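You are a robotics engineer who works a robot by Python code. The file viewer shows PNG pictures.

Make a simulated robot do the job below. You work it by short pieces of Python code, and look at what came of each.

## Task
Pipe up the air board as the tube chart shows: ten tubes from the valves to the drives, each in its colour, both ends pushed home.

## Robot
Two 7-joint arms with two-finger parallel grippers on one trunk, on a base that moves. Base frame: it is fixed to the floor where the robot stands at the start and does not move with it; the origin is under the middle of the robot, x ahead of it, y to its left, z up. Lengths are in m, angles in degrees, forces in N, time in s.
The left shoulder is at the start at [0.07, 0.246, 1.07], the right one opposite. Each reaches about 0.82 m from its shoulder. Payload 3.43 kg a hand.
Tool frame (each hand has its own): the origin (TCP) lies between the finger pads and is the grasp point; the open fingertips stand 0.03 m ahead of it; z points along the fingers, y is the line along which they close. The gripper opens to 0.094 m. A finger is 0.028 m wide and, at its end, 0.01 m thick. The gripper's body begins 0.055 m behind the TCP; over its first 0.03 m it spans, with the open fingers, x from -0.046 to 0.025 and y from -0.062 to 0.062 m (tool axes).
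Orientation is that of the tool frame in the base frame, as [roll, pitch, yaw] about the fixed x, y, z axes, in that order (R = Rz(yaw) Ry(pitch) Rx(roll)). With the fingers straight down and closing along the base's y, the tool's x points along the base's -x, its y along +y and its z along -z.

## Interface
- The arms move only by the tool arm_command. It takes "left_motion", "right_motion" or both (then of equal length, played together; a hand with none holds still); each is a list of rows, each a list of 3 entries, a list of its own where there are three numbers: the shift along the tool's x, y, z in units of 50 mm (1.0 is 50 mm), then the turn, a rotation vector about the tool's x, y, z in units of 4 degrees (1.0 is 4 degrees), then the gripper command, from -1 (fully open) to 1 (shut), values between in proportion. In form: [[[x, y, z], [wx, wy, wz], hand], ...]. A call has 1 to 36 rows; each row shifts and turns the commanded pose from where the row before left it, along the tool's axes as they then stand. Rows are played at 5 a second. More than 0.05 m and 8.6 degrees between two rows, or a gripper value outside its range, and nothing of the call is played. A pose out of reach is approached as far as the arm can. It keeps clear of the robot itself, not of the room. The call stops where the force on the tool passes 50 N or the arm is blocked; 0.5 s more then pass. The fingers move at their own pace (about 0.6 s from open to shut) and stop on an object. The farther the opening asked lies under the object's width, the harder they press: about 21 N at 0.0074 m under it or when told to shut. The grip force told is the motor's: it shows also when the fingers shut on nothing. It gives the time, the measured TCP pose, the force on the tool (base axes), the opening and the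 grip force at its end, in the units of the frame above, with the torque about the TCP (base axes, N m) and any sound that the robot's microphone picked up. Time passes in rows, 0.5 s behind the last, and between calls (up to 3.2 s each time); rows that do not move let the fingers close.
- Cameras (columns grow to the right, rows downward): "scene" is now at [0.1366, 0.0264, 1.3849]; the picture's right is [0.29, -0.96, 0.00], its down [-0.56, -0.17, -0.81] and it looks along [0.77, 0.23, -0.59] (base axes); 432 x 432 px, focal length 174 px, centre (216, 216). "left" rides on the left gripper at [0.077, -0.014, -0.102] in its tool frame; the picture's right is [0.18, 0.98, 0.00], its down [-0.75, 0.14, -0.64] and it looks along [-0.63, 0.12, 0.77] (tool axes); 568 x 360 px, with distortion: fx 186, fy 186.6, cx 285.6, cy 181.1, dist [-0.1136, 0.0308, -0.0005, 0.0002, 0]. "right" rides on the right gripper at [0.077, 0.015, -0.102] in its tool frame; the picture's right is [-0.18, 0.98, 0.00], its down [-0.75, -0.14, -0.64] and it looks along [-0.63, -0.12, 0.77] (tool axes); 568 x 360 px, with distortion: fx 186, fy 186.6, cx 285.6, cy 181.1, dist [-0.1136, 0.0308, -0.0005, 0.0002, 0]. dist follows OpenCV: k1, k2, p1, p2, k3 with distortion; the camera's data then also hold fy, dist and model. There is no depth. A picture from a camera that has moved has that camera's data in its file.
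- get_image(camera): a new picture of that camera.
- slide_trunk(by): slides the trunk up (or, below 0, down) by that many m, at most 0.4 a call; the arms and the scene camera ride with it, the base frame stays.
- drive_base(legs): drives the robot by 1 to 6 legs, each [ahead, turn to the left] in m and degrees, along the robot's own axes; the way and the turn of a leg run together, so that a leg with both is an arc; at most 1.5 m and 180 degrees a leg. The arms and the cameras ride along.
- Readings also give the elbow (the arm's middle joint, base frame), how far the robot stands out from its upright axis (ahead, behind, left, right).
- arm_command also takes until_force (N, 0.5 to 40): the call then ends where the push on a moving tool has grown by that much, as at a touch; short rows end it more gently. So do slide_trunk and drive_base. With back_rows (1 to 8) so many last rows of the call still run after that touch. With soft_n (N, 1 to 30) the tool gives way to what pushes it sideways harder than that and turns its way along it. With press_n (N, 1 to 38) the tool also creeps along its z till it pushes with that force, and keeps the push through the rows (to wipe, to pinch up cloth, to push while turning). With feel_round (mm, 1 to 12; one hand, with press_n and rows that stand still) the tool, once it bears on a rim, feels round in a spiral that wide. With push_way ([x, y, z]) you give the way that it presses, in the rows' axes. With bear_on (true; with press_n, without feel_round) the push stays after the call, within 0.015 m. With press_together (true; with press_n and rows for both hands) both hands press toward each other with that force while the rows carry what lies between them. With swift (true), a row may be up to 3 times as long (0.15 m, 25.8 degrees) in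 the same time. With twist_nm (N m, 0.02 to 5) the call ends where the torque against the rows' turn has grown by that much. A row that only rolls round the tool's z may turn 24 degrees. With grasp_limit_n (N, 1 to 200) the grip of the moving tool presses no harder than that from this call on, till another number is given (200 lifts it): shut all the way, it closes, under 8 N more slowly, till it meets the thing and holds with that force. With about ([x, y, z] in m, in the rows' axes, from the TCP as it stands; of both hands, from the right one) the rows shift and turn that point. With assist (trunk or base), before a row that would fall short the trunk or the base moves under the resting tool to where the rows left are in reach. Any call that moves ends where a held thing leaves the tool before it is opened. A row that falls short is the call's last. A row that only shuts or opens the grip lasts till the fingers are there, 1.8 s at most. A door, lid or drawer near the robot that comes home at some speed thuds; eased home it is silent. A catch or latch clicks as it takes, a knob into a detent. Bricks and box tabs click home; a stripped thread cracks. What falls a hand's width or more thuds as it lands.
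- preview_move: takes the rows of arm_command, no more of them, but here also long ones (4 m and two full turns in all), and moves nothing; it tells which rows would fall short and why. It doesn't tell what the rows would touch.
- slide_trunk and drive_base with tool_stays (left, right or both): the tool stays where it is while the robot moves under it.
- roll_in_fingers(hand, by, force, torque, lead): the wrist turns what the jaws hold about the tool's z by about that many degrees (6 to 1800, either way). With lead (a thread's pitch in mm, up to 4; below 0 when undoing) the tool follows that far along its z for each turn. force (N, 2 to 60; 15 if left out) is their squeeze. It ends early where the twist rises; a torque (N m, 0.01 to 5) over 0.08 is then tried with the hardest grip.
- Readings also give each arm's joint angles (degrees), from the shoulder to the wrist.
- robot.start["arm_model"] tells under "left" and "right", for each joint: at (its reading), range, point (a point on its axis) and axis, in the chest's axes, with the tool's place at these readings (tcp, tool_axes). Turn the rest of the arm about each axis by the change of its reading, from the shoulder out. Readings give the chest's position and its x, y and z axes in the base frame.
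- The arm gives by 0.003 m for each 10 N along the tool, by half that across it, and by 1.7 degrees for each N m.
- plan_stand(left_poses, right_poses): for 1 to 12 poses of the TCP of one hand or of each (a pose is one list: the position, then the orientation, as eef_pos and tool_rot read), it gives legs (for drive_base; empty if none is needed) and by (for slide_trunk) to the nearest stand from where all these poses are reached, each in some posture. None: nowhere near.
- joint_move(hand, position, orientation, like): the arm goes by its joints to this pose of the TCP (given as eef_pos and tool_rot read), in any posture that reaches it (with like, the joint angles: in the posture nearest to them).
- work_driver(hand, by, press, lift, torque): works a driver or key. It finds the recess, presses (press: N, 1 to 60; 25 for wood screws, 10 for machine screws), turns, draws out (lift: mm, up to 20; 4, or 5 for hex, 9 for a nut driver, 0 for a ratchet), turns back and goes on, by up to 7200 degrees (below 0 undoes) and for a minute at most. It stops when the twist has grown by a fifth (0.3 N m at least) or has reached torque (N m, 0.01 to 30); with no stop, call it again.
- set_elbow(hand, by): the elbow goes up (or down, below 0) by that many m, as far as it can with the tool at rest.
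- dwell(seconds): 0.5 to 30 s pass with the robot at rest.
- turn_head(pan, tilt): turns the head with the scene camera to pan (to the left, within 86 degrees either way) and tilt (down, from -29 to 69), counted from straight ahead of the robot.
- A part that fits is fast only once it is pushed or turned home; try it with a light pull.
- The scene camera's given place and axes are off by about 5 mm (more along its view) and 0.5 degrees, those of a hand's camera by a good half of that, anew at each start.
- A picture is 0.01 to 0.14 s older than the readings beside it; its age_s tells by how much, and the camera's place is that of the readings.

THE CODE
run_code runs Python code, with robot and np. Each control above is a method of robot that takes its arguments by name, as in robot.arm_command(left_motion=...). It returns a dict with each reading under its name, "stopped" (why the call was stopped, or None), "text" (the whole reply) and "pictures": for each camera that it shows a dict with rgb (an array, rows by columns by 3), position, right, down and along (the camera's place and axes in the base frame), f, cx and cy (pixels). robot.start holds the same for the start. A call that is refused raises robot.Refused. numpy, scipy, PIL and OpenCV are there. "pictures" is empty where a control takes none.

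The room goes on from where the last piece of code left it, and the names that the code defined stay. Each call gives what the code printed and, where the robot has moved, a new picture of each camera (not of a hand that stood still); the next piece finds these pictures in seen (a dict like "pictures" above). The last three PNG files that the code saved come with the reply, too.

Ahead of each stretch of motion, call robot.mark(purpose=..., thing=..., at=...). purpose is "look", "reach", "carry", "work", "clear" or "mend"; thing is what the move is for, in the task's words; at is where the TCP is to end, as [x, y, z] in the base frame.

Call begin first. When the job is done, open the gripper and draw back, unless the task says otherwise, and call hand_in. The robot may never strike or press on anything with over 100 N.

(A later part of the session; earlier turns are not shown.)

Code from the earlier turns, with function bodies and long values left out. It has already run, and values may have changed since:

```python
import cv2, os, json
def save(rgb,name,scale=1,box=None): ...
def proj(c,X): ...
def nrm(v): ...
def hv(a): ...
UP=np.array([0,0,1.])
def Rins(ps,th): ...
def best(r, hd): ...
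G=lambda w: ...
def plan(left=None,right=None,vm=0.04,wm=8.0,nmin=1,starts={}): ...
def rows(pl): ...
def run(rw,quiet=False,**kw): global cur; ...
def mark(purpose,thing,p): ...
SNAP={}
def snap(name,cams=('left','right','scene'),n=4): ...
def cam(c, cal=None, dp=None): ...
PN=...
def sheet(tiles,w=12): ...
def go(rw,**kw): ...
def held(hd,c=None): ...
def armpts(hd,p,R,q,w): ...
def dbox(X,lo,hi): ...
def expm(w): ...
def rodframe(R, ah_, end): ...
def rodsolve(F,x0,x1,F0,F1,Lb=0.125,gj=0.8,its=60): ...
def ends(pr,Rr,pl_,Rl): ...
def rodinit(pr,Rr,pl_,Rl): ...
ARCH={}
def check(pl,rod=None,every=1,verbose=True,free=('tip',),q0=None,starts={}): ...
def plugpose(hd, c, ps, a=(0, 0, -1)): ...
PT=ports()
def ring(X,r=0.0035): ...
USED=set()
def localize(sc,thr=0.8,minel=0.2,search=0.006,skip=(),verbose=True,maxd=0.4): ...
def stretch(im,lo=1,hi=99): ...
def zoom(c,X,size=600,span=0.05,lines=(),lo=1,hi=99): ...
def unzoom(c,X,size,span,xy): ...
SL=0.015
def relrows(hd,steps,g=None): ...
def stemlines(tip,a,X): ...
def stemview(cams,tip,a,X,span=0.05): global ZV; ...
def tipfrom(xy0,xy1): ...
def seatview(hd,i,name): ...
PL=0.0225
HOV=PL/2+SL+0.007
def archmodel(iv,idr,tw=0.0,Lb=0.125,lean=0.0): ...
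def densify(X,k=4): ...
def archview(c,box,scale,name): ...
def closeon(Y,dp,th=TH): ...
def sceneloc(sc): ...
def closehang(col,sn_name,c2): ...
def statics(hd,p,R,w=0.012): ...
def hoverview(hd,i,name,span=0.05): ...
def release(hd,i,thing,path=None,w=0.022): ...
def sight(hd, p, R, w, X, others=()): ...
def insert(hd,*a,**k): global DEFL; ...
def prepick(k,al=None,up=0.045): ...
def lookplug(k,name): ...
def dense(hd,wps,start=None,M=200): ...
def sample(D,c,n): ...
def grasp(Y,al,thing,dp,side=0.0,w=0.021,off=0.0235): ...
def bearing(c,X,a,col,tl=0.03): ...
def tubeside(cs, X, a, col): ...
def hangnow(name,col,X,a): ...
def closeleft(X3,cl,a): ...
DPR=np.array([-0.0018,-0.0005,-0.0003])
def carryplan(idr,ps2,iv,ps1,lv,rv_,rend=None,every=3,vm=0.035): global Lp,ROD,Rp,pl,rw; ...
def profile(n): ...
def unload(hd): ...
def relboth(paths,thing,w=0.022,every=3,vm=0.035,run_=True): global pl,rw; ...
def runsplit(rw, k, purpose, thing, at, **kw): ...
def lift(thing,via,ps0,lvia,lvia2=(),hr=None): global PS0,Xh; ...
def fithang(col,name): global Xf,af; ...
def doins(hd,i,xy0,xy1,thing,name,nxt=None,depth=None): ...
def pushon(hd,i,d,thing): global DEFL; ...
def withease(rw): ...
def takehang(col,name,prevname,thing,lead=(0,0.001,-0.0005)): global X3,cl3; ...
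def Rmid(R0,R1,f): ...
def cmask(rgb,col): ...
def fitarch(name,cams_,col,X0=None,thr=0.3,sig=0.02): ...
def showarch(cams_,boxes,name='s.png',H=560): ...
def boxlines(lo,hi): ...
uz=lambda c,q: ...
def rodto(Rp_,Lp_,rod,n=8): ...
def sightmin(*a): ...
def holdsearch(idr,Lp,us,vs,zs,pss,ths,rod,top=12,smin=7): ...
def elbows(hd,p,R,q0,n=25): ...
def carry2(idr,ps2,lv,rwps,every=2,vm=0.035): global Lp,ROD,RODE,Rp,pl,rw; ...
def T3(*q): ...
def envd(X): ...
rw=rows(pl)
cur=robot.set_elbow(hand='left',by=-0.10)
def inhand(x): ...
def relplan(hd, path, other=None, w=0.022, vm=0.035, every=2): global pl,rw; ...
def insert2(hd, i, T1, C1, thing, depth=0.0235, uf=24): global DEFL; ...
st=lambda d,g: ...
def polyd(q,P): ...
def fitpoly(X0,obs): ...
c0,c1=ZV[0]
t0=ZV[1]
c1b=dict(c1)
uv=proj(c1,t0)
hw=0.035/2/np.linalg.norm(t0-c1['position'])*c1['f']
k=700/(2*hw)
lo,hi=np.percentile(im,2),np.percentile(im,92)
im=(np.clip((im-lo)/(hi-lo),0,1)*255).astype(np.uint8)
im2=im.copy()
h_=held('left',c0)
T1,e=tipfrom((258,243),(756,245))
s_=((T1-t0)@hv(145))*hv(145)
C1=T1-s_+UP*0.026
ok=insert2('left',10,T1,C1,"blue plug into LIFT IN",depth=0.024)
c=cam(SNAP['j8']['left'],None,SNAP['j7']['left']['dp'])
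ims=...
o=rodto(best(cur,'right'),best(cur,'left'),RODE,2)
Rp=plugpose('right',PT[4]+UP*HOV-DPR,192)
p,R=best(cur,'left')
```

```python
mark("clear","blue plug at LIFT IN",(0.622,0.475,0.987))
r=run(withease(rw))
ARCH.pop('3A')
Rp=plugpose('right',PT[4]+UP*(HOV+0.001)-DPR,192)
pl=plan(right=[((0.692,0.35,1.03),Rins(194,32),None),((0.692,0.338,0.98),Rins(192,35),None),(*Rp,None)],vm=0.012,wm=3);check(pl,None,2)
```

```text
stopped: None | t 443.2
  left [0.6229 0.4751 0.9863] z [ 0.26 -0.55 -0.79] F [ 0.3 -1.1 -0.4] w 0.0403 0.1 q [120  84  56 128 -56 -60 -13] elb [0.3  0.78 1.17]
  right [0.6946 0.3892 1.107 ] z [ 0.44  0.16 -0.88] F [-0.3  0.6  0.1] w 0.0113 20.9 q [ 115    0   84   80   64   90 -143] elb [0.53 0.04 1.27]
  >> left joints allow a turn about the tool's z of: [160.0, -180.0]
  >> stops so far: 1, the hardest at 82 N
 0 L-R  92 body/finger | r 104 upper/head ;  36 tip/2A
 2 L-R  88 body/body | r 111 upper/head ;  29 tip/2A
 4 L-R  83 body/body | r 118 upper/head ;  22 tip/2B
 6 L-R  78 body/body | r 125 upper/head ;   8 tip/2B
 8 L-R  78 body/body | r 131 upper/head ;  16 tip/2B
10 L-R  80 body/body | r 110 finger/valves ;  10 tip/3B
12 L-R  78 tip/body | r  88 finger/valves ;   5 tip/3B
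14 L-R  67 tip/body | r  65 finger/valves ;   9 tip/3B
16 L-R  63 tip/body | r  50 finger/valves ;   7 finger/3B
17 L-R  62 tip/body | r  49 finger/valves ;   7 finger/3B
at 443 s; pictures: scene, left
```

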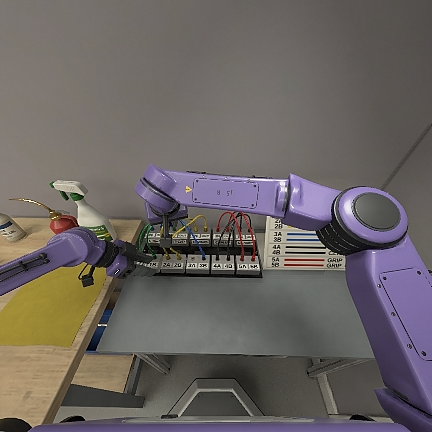

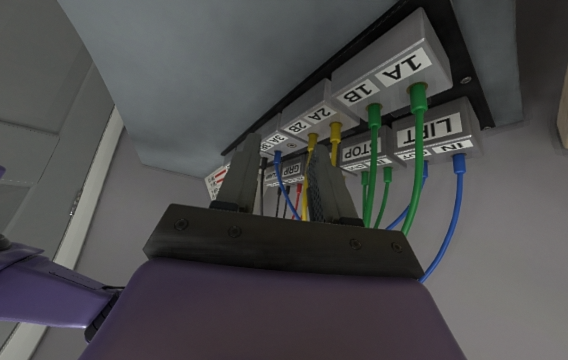

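```python
pl=plan(right=[((0.68,0.35,1.04),Rins(194,32),None),((0.683,0.339,0.98),Rins(192,35),None),(*Rp,None)],vm=0.012,wm=3);check(pl,None,3)
mark("carry","second blue tube's valve end to 3A",Rp[0])
r=go(rows(pl),until_force=5)
sn=hoverview('right',4,'j9',span=0.06)
```

```text
0 L-R  92 body/finger | r 104 upper/head ;  36 tip/2A
 3 L-R  86 body/body | r 115 upper/head ;  35 tip/2B
 6 L-R  77 body/body | r 125 upper/head ;  18 tip/2B
 9 L-R  75 body/body | r 122 finger/valves ;  25 tip/3B
12 L-R  75 tip/body | r  87 finger/valves ;  13 tip/3B
15 L-R  63 tip/body | r  55 finger/valves ;  10 finger/3B
17 L-R  62 tip/body | r  49 finger/valves ;   7 finger/3B
stopped: None | t 451.4
  left [0.6227 0.4755 0.9861] z [ 0.26 -0.55 -0.79] F [0.9 0.1 0.2] w 0.0403 0.0 q [120  84  56 128 -56 -60 -13] elb [0.3  0.78 1.17]
  right [0.6923 0.3366 0.9499] z [ 0.56  0.12 -0.82] F [0.8 0.3 0.7] w 0.0113 21.1 q [ 103    7   71   99   41   79 -112] elb [ 0.55 -0.01  1.21]
  >> right joints allow a turn about the tool's z of: [350.0, -80.0]
  >> stops so far: 1, the hardest at 82 N
right dp [-0.6  0.1 -0.8] [0.   0.01 0.  ] [('3A', 0.96, 0.0)]
left dp [-0.6 -0.5  0.2] [-0.02  0.01 -0.03] [('3A', 0.94, 0.0)]
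model tip [0.0008 0.0001 0.0094]
at 452 s; pictures: scene, right, p.png
```

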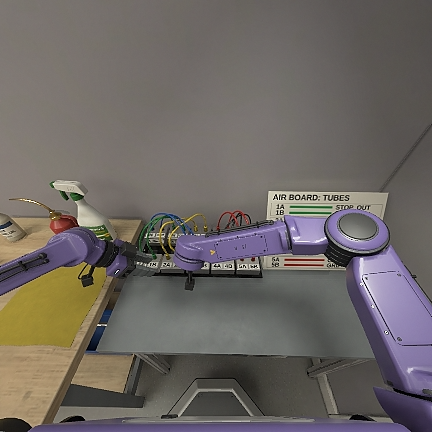

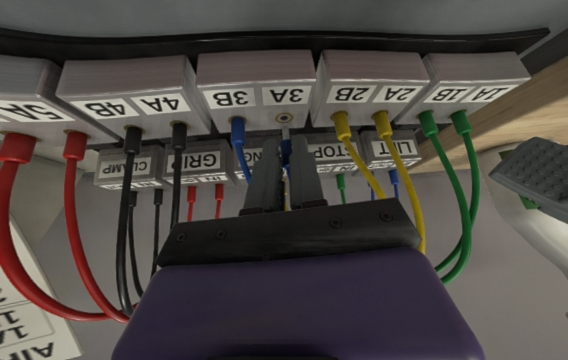

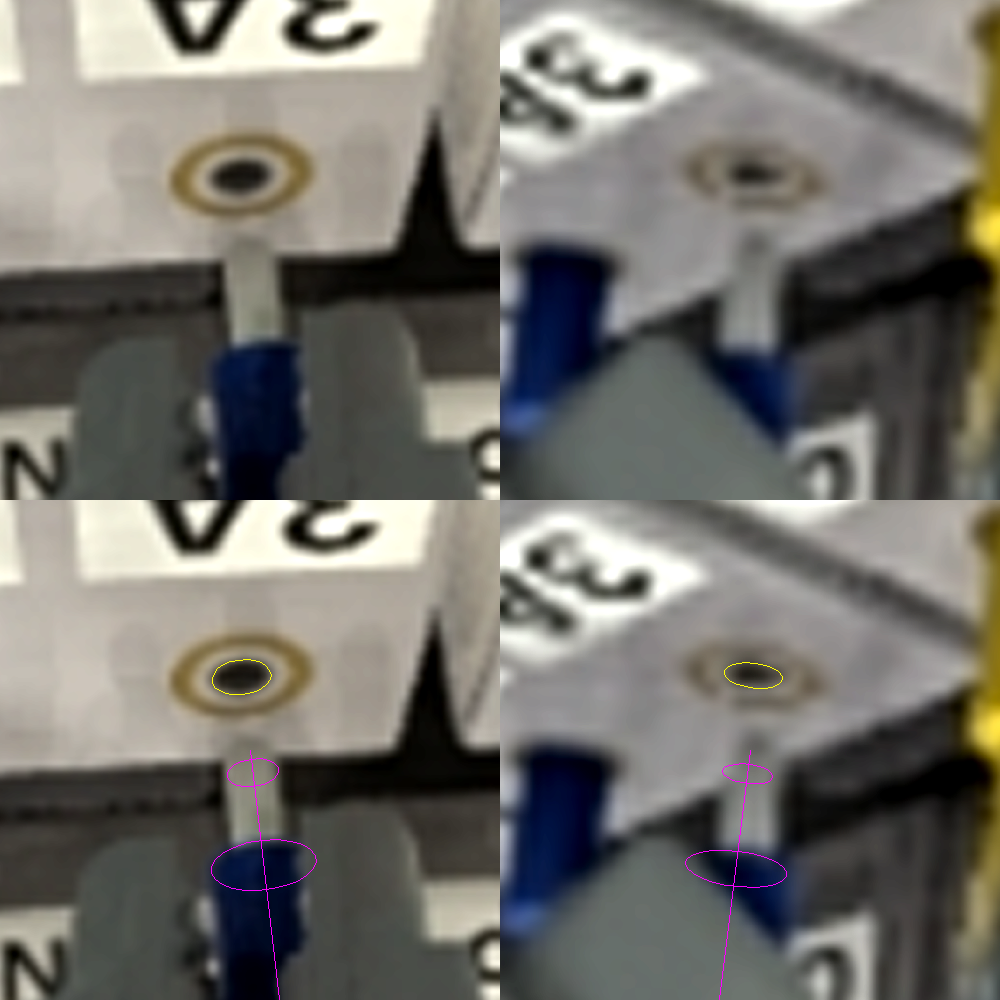

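```python
c0,c1=ZV[0]
T1,e1=tipfrom((248,240),(757,238));B1,e2=tipfrom((258,361),(749,360));a_=nrm(T1-B1)
print(T1-PT[4],e1,B1-PT[4],e2,np.linalg.norm(T1-B1),a_,np.degrees(np.arccos(-a_[2])))
C1=T1-a_*(SL+PL/2);C1=T1+(C1-T1)*[0.7,0.3,1];print(T1-C1)
assert np.abs((T1-C1)[:2]).max()<0.003
ok=insert2('right',4,T1,C1,"blue plug into 3A",depth=0.0235)
if ok: unload('right');USED.add(4)
sn=snap('j10',('left','right'),6);ims=[]
for k in ('right','left'):
    c=cam(sn[k],None,SNAP['j9'][k]['dp']);X=PT[4];ln=[(ring(X,0.006),(255,0,255)),(ring(X+UP*PL,0.006),(255,0,255)),(ring(X,0.0087),(0,255,255))]
    ims+=[np.vstack([zoom(c,X+UP*0.012,450,0.06,l) for l in ([],ln)])]
save(np.hstack(ims),'p.png');print(ok)
```

```text
[0.0016 0.0001 0.0076] [array([-0.,  0.]), array([-0., -0.])] [ 0.0028 -0.0002  0.0227] [array([ 0. , -0.1]), array([0., 0.])] 0.015176721787069504 [-0.0791  0.0205 -0.9967] 4.689383331193729
[-0.0015  0.0002 -0.0262]
moved [-0.0026  0.0013 -0.0247] depth 0.0171 F [ 1.5 -2.  14.5] ['heard: snap'] None z 0.03503169582373722
unloaded to 1.9 None [-0.0003 -0.0003  0.0006]
True
at 455 s; pictures: scene, right, p.png
```

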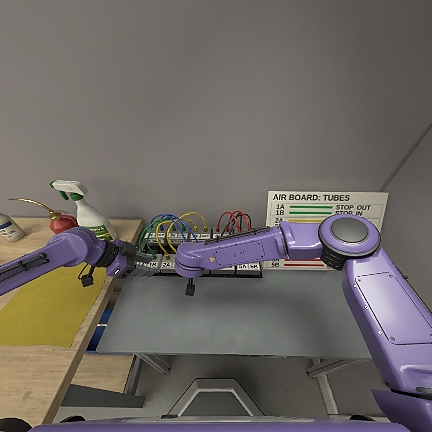

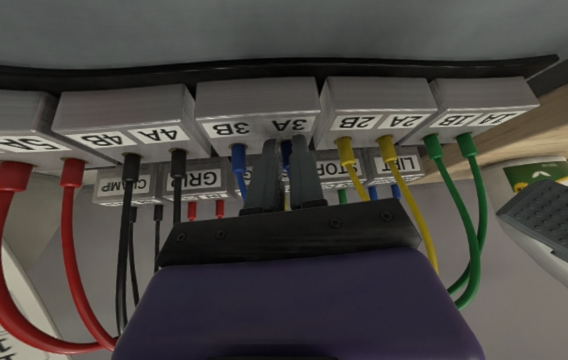

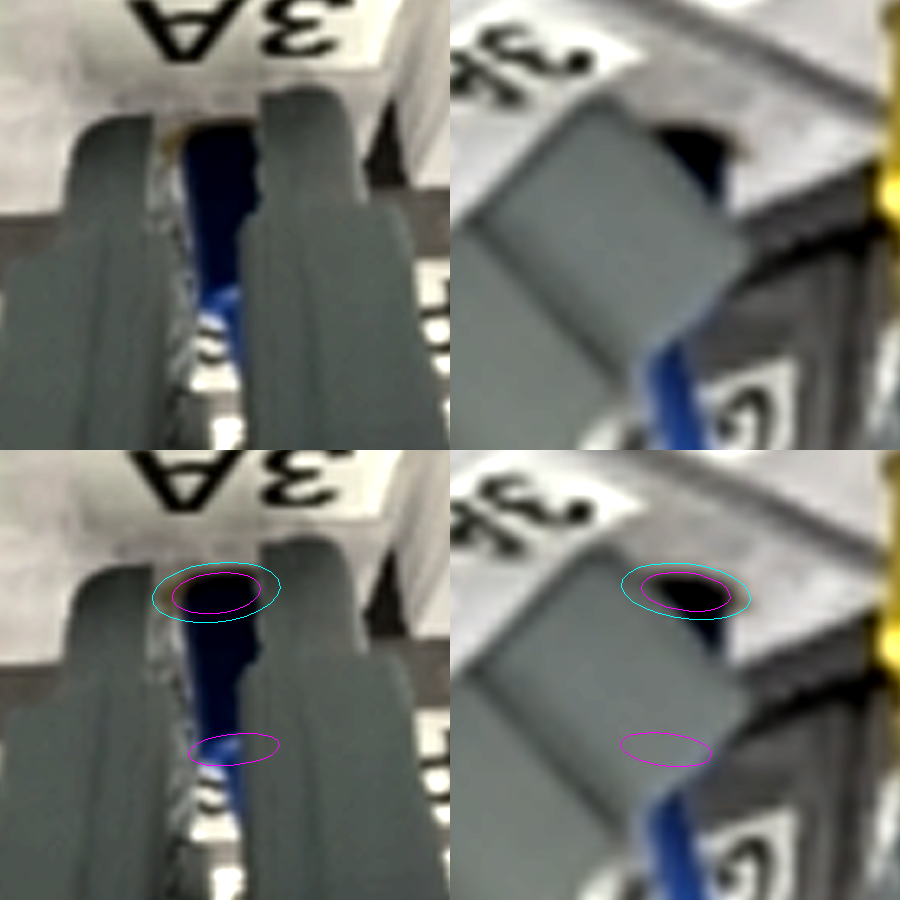

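```python
snB=snap('k0',n=8)
ARCH['3A']=densify(archmodel(4,10,0))
p,R=best(cur,'right')
relplan('right',[(p+hv(192)*0.022+UP*0.012,R,G(0.022)),((0.625,0.30,0.975),Rins(190,35),G(0.05)),((0.59,0.215,1.0),Rins(186,35),-1.0)],other=[((0.60,0.48,0.995),Rins(124,38),G(0.06)),((0.565,0.49,1.01),Rins(140,38),-1.0)],every=1,vm=0.03)
```

```text
0 L-R  60 tip/body | l  87 finger/valves ;  39 finger/1B | r  30 finger/valves ;   7 tip/3A
 1 L-R  58 tip/body | l  89 finger/valves ;  37 finger/1B | r  35 finger/valves ;  13 tip/3A
 2 L-R  65 tip/body | l  94 finger/valves ;  46 tip/1B | r  50 finger/valves ;  23 tip/3B
 3 L-R  71 tip/body | l  97 finger/valves ;  41 tip/1B | r  71 finger/valves ;  46 tip/3B
 4 L-R  74 tip/finger | l 103 finger/valves ;  51 tip/1B | r  88 finger/valves ;  53 tip/4A
 5 L-R  93 tip/finger | l 110 finger/valves ;  62 tip/1B | r 101 wrist/chest ;  65 tip/4B
 6 L-R 116 tip/finger | l 111 tip/bench ;  72 tip/1B | r  91 wrist/chest ;  74 tip/4B IK 0.009
 7 L-R 136 tip/finger | l 110 tip/bench ;  80 tip/1B | r  85 wrist/chest ;  83 tip/4B IK 0.016
 8 L-R 148 tip/finger | l 110 tip/bench ;  84 tip/1B | r  82 wrist/chest ;  87 tip/5A IK 0.020
 9 L-R 152 tip/finger | l  94 elbow/bench ;  86 tip/1B | r  82 wrist/chest ;  88 tip/5A IK 0.021
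11 rows; left hand would fall short: row 8, 9, 10 (row 8: joint 4 at its end (1 is at the shoulder); short by 0.003 m and 1.0 degrees; the last pose is in reach with the trunk moved by -0.1 m; with assist the robot looks for a place from which the rows are in reach)
at 455 s; pictures: scene
```

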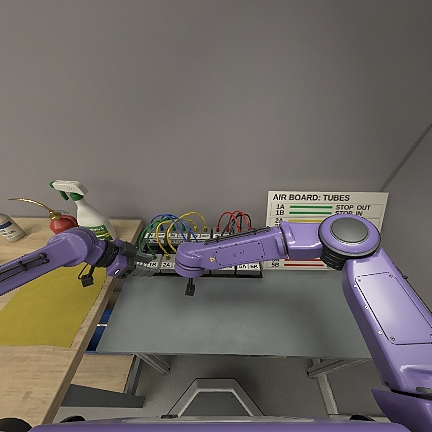

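```python
relplan('right',[(p+hv(192)*0.022+UP*0.012,R,G(0.022)),((0.62,0.295,0.975),Rins(190,35),G(0.05)),((0.575,0.205,1.005),Rins(186,32),-1.0)],other=[((0.60,0.50,1.005),Rins(120,33),G(0.06)),((0.575,0.535,1.035),Rins(126,26),-1.0)],every=2,vm=0.03)
```

```text
0 L-R  60 tip/body | l  87 finger/valves ;  39 finger/1B | r  30 finger/valves ;   7 tip/3A
 2 L-R  77 tip/body | l  98 finger/valves ;  43 tip/1B | r  52 finger/valves ;  26 tip/3B
 4 L-R 106 tip/finger | l 107 tip/bench ;  53 tip/1B | r  91 finger/valves ;  59 tip/4A
 6 L-R 166 tip/finger | l 106 tip/bench ;  78 tip/1B | r  85 camera/chest ;  86 tip/4B
 8 L-R 208 tip/finger | l 110 tip/bench ;  91 tip/1A | r  74 camera/chest ; 102 tip/5A
 9 L-R 214 tip/finger | l 110 tip/bench ;  93 tip/1A | r  73 camera/chest ; 103 tip/5A
11 rows; every row is in reach
at 455 s; pictures: scene
```

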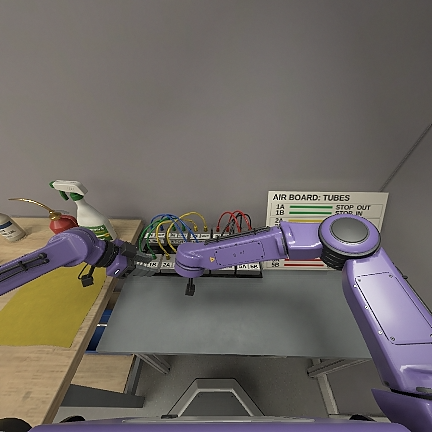

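```python
mark("clear","last blue plug at 3A; both hands back from the board",(0.575,0.205,1.005))
r=run(withease(rw))
snC=snap('k1',n=10)
save(snC['right']['rgb'][::-1,::-1],'r.png',2.6,(20,90,548,360))
save(snC['left']['rgb'][::-1,::-1],'l.png',2.6,(20,90,548,360))
save(snC['scene']['rgb'],'s.png',5,(110,170,400,310))
```

```text
stopped: None | t 458.2
  left [0.5743 0.5351 1.0366] z [ 0.26 -0.35 -0.9 ] F [-0.1  0.2 -0.5] w 0.0941 0.1 q [128  97  65 135 -50 -92  12] elb [0.25 0.78 1.13]
  right [0.5756 0.2033 1.0058] z [ 0.53  0.06 -0.85] F [-0.3 -0.2 -0.7] w 0.0937 0.2 q [ 116   33   74  137   44   93 -106] elb [ 0.5  -0.13  1.25]
  >> left joints allow a turn about the tool's z of: [180.0, -160.0]
  >> right joints allow a turn about the tool's z of: [350.0, -80.0]
  >> stops so far: 1, the hardest at 82 N
at 458 s; pictures: scene, right, left, r.png, l.png, s.png
```

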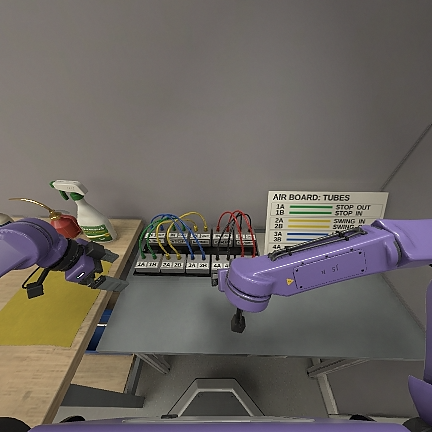

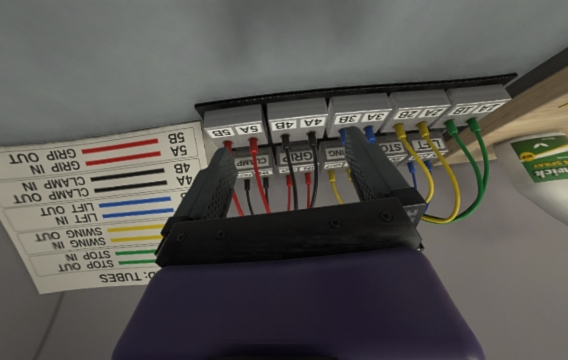

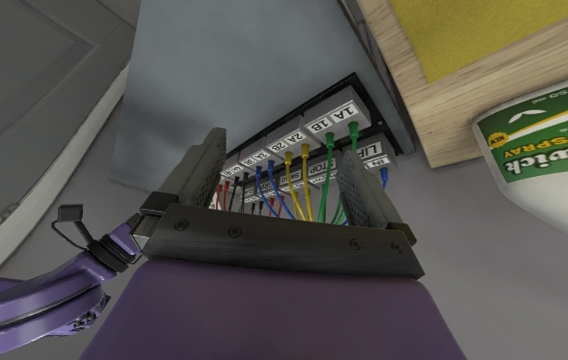

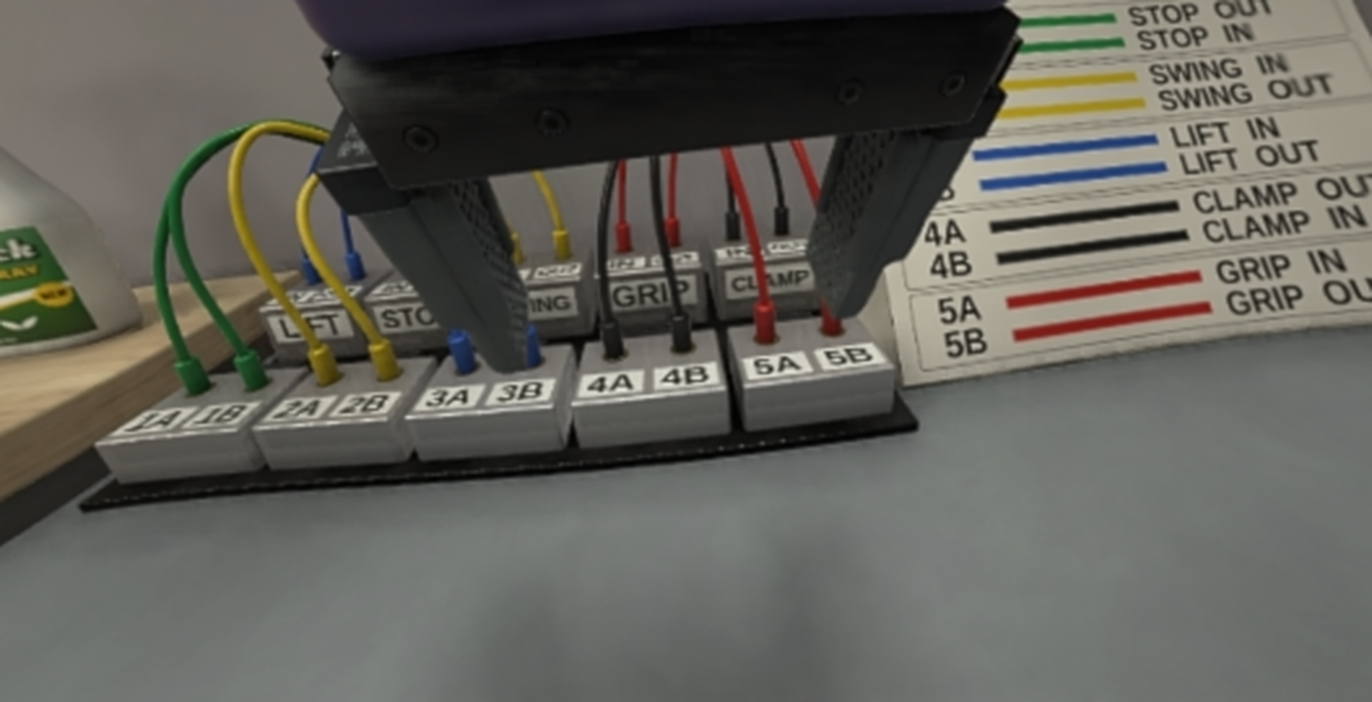

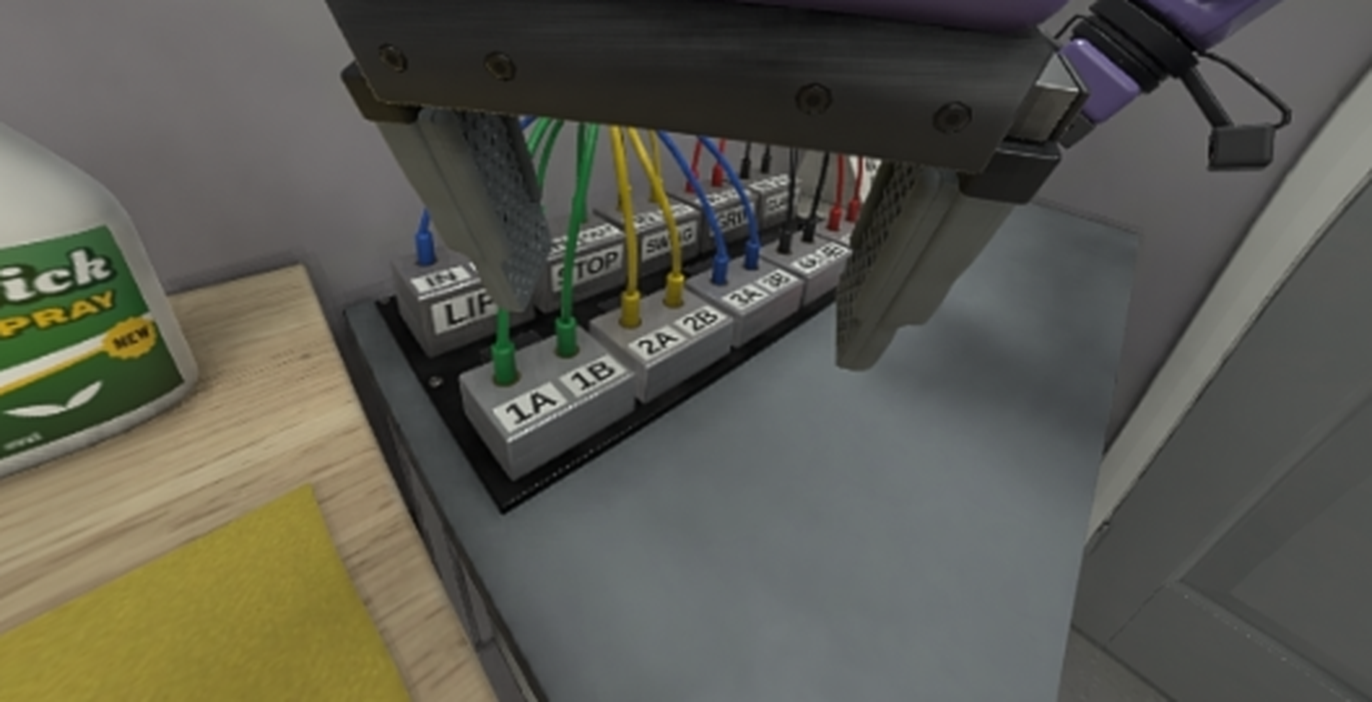

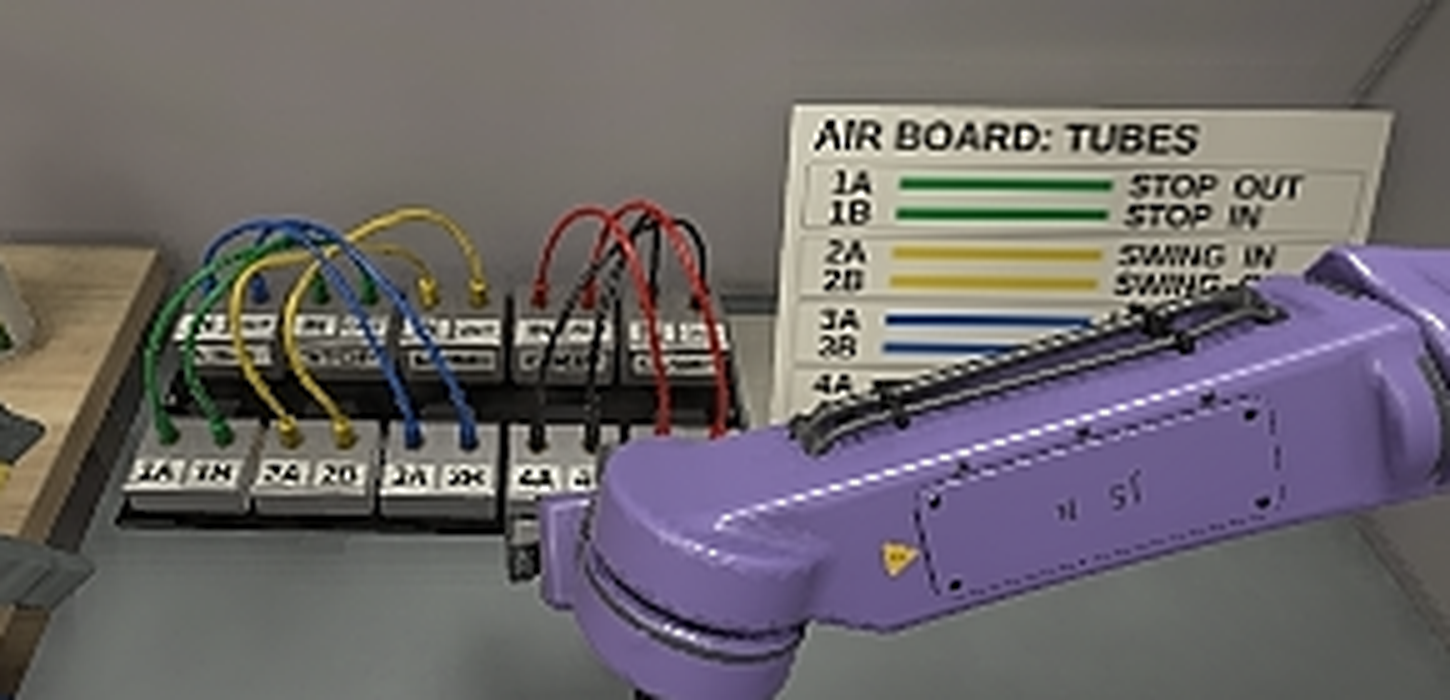

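```python
def tile(c,i):
    X=PT[i];ln=[(ring(X,0.006),(255,0,255)),(ring(X+UP*PL,0.006),(255,0,255))]
    im=np.ascontiguousarray(zoom(c,X+UP*0.012,290,0.055,ln)[::-1,::-1]);cv2.putText(im,PN[i],(4,18),cv2.FONT_HERSHEY_SIMPLEX,0.6,(255,255,255),2);return im
cR0=cam(SNAP['k0']['right'],None,SNAP['j9']['right']['dp']);cR1=cam(SNAP['k1']['right'],None,np.r_[-0.0004,-0.0004,-0.0003,0,0,0])
cL8=cam(SNAP['j8']['left'],None,SNAP['j7']['left']['dp']);cL1=cam(SNAP['k1']['left'],None,np.r_[-0.0005,-0.001,-0.0005,0,0,0]);cL0=cam(SNAP['k0']['left'],None,SNAP['j9']['left']['dp'])
V={0:cL1,1:cL1,2:cL1,3:cL1,4:cR1,5:cL1,6:cR1,7:cR1,8:cR1,9:cR0}
D={10:cL1,11:cR1,12:cL0,13:cL0,14:cL8,15:cR1,16:cR1,17:cR1,18:cR1,19:cR1}
save(sheet([tile(V[i],i) for i in range(10)],5),'p.png');save(sheet([tile(D[i],i) for i in range(10,20)],5),'s.png')
```

```text
at 458 s; pictures: p.png, s.png
```

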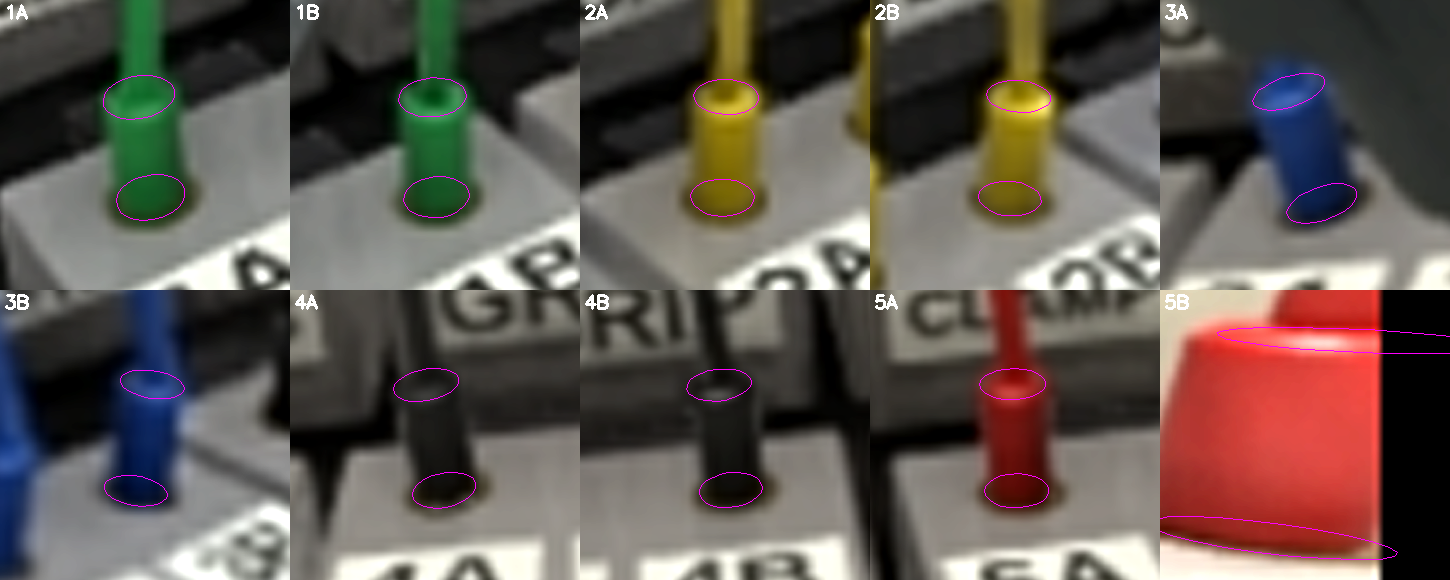

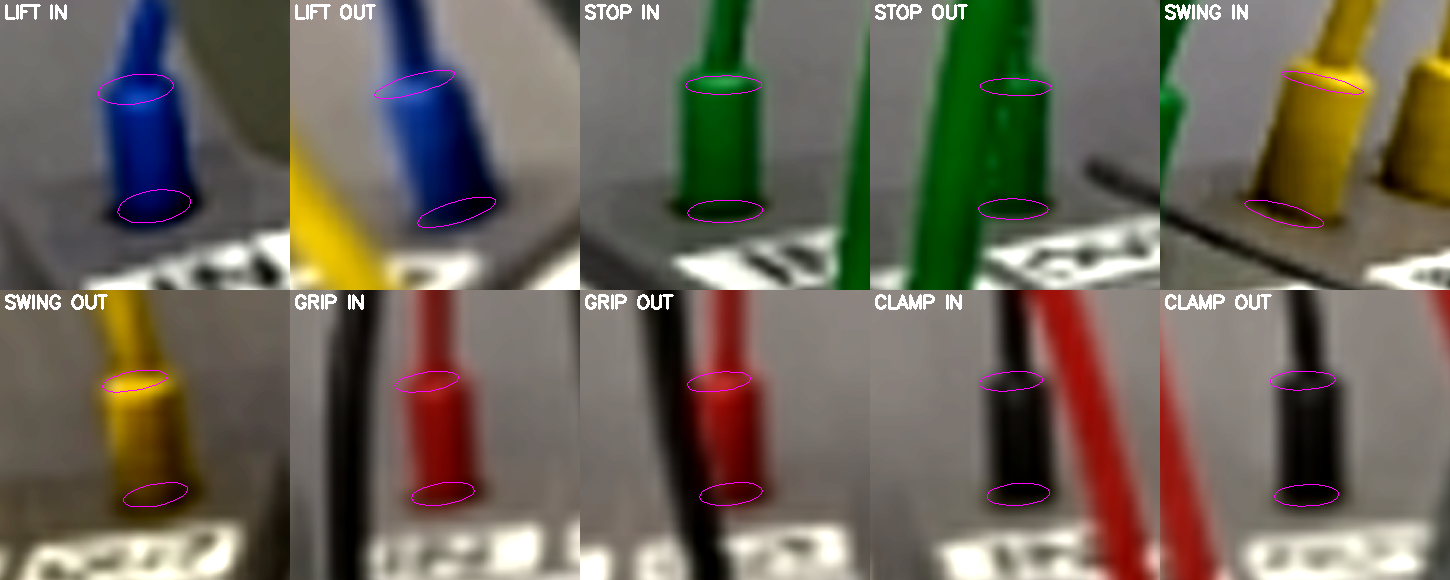

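```python
def rect(c,i,hw=0.012,z0=-0.008,z1=0.034,res=0.0002):
    X=PT[i];d=nrm((X-c['position'])*[1,1,0]);s=np.cross(d,UP);xs=np.arange(-hw,hw,res);zs=np.arange(z1,z0,-res)
    P=X+xs[None,:,None]*s+zs[:,None,None]*UP;q=proj(c,P.reshape(-1,3)).reshape(len(zs),len(xs),2).astype(np.float32)
    return cv2.remap(c['rgb'].astype(np.float32),q[...,0],q[...,1],cv2.INTER_CUBIC),zs,xs
views=[('k1',cR1),('k0',cR0),('j9',cam(SNAP['j9']['right'])),('i11',cam(SNAP['i11']['right'])),('i7',cam(SNAP['i7']['right']))]
for nm in SNAP:
    if 'right' in SNAP[nm] and nm[0] in 'cde':
        c=cam(SNAP[nm]['right']);q=proj(c,PT[19]);dd=np.linalg.norm(c['position']-PT[19])
        if dd<0.33 and 30<q[0]<540 and 20<q[1]<215: print(nm,q.round(),round(dd,2))
rowsim=[]
for nm,c in views:
    t=[]
    for i in (18,19):
        im,zs,xs=rect(c,i);im=np.clip(im*1.9,0,255).astype(np.uint8)
        for z in (0,PL): cv2.line(im,(0,int(np.argmin(abs(zs-z)))),(14,int(np.argmin(abs(zs-z)))),(255,0,255))
        t.append(im)
    rowsim.append(np.hstack(t+[np.zeros((len(zs),8,3),np.uint8)]))
save(np.hstack(rowsim),'p.png',1.25)
for nm,c in views:
    o=[]
    for i in (18,19):
        im,zs,xs=rect(c,i);g=im.mean(2);bg=np.percentile(g,85);w=(np.clip(bg-g,0,None)/(bg-g.min())).sum(1)*0.2
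        m=(zs>0.012)&(zs<0.032);ww=w[m];mid=(np.median(w[(zs>0.008)&(zs<0.016)])+np.median(w[zs>0.029]))/2
        o.append((round(zs[m][np.argmin(abs(ww-mid))]*1e3,1),round(mid,1)))
    print(nm,o)
```

```text
c4 [293. 178.] 0.29
c5 [292. 178.] 0.29
c6 [292. 178.] 0.29
c7 [293. 194.] 0.28
d5 [254. 181.] 0.29
d6s [254. 181.] 0.29
d6h [254. 181.] 0.29
d7s [255. 193.] 0.28
d8 [255. 196.] 0.28
e1 [501.  22.] 0.28
k1 [(np.float64(22.2), np.float32(8.6)), (np.float64(22.2), np.float32(7.7))]
k0 [(np.float64(22.4), np.float32(7.7)), (np.float64(21.6), np.float32(14.4))]
j9 [(np.float64(22.8), np.float32(7.6)), (np.float64(20.8), np.float32(13.3))]
i11 [(np.float64(22.0), np.float32(8.6)), (np.float64(22.6), np.float32(6.9))]
i7 [(np.float64(24.2), np.float32(10.1)), (np.float64(23.6), np.float32(10.4))]
at 458 s; pictures: p.png
```

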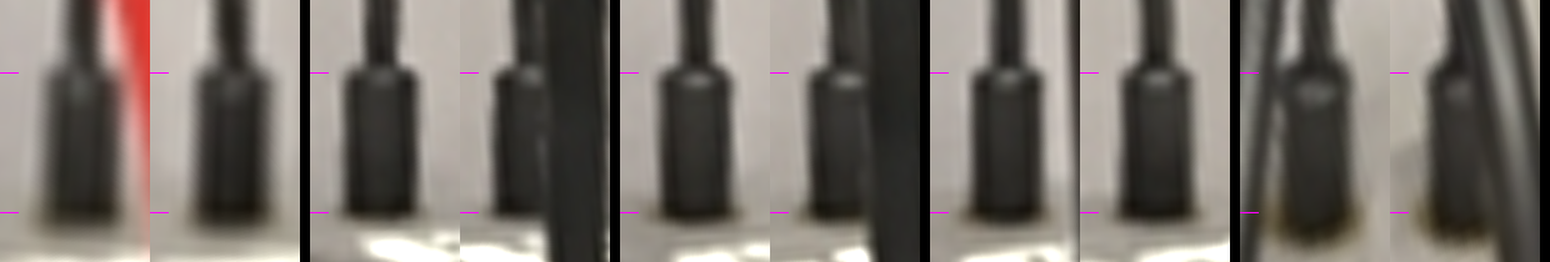

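Request:
hand_in()

```text
Handed in.
```

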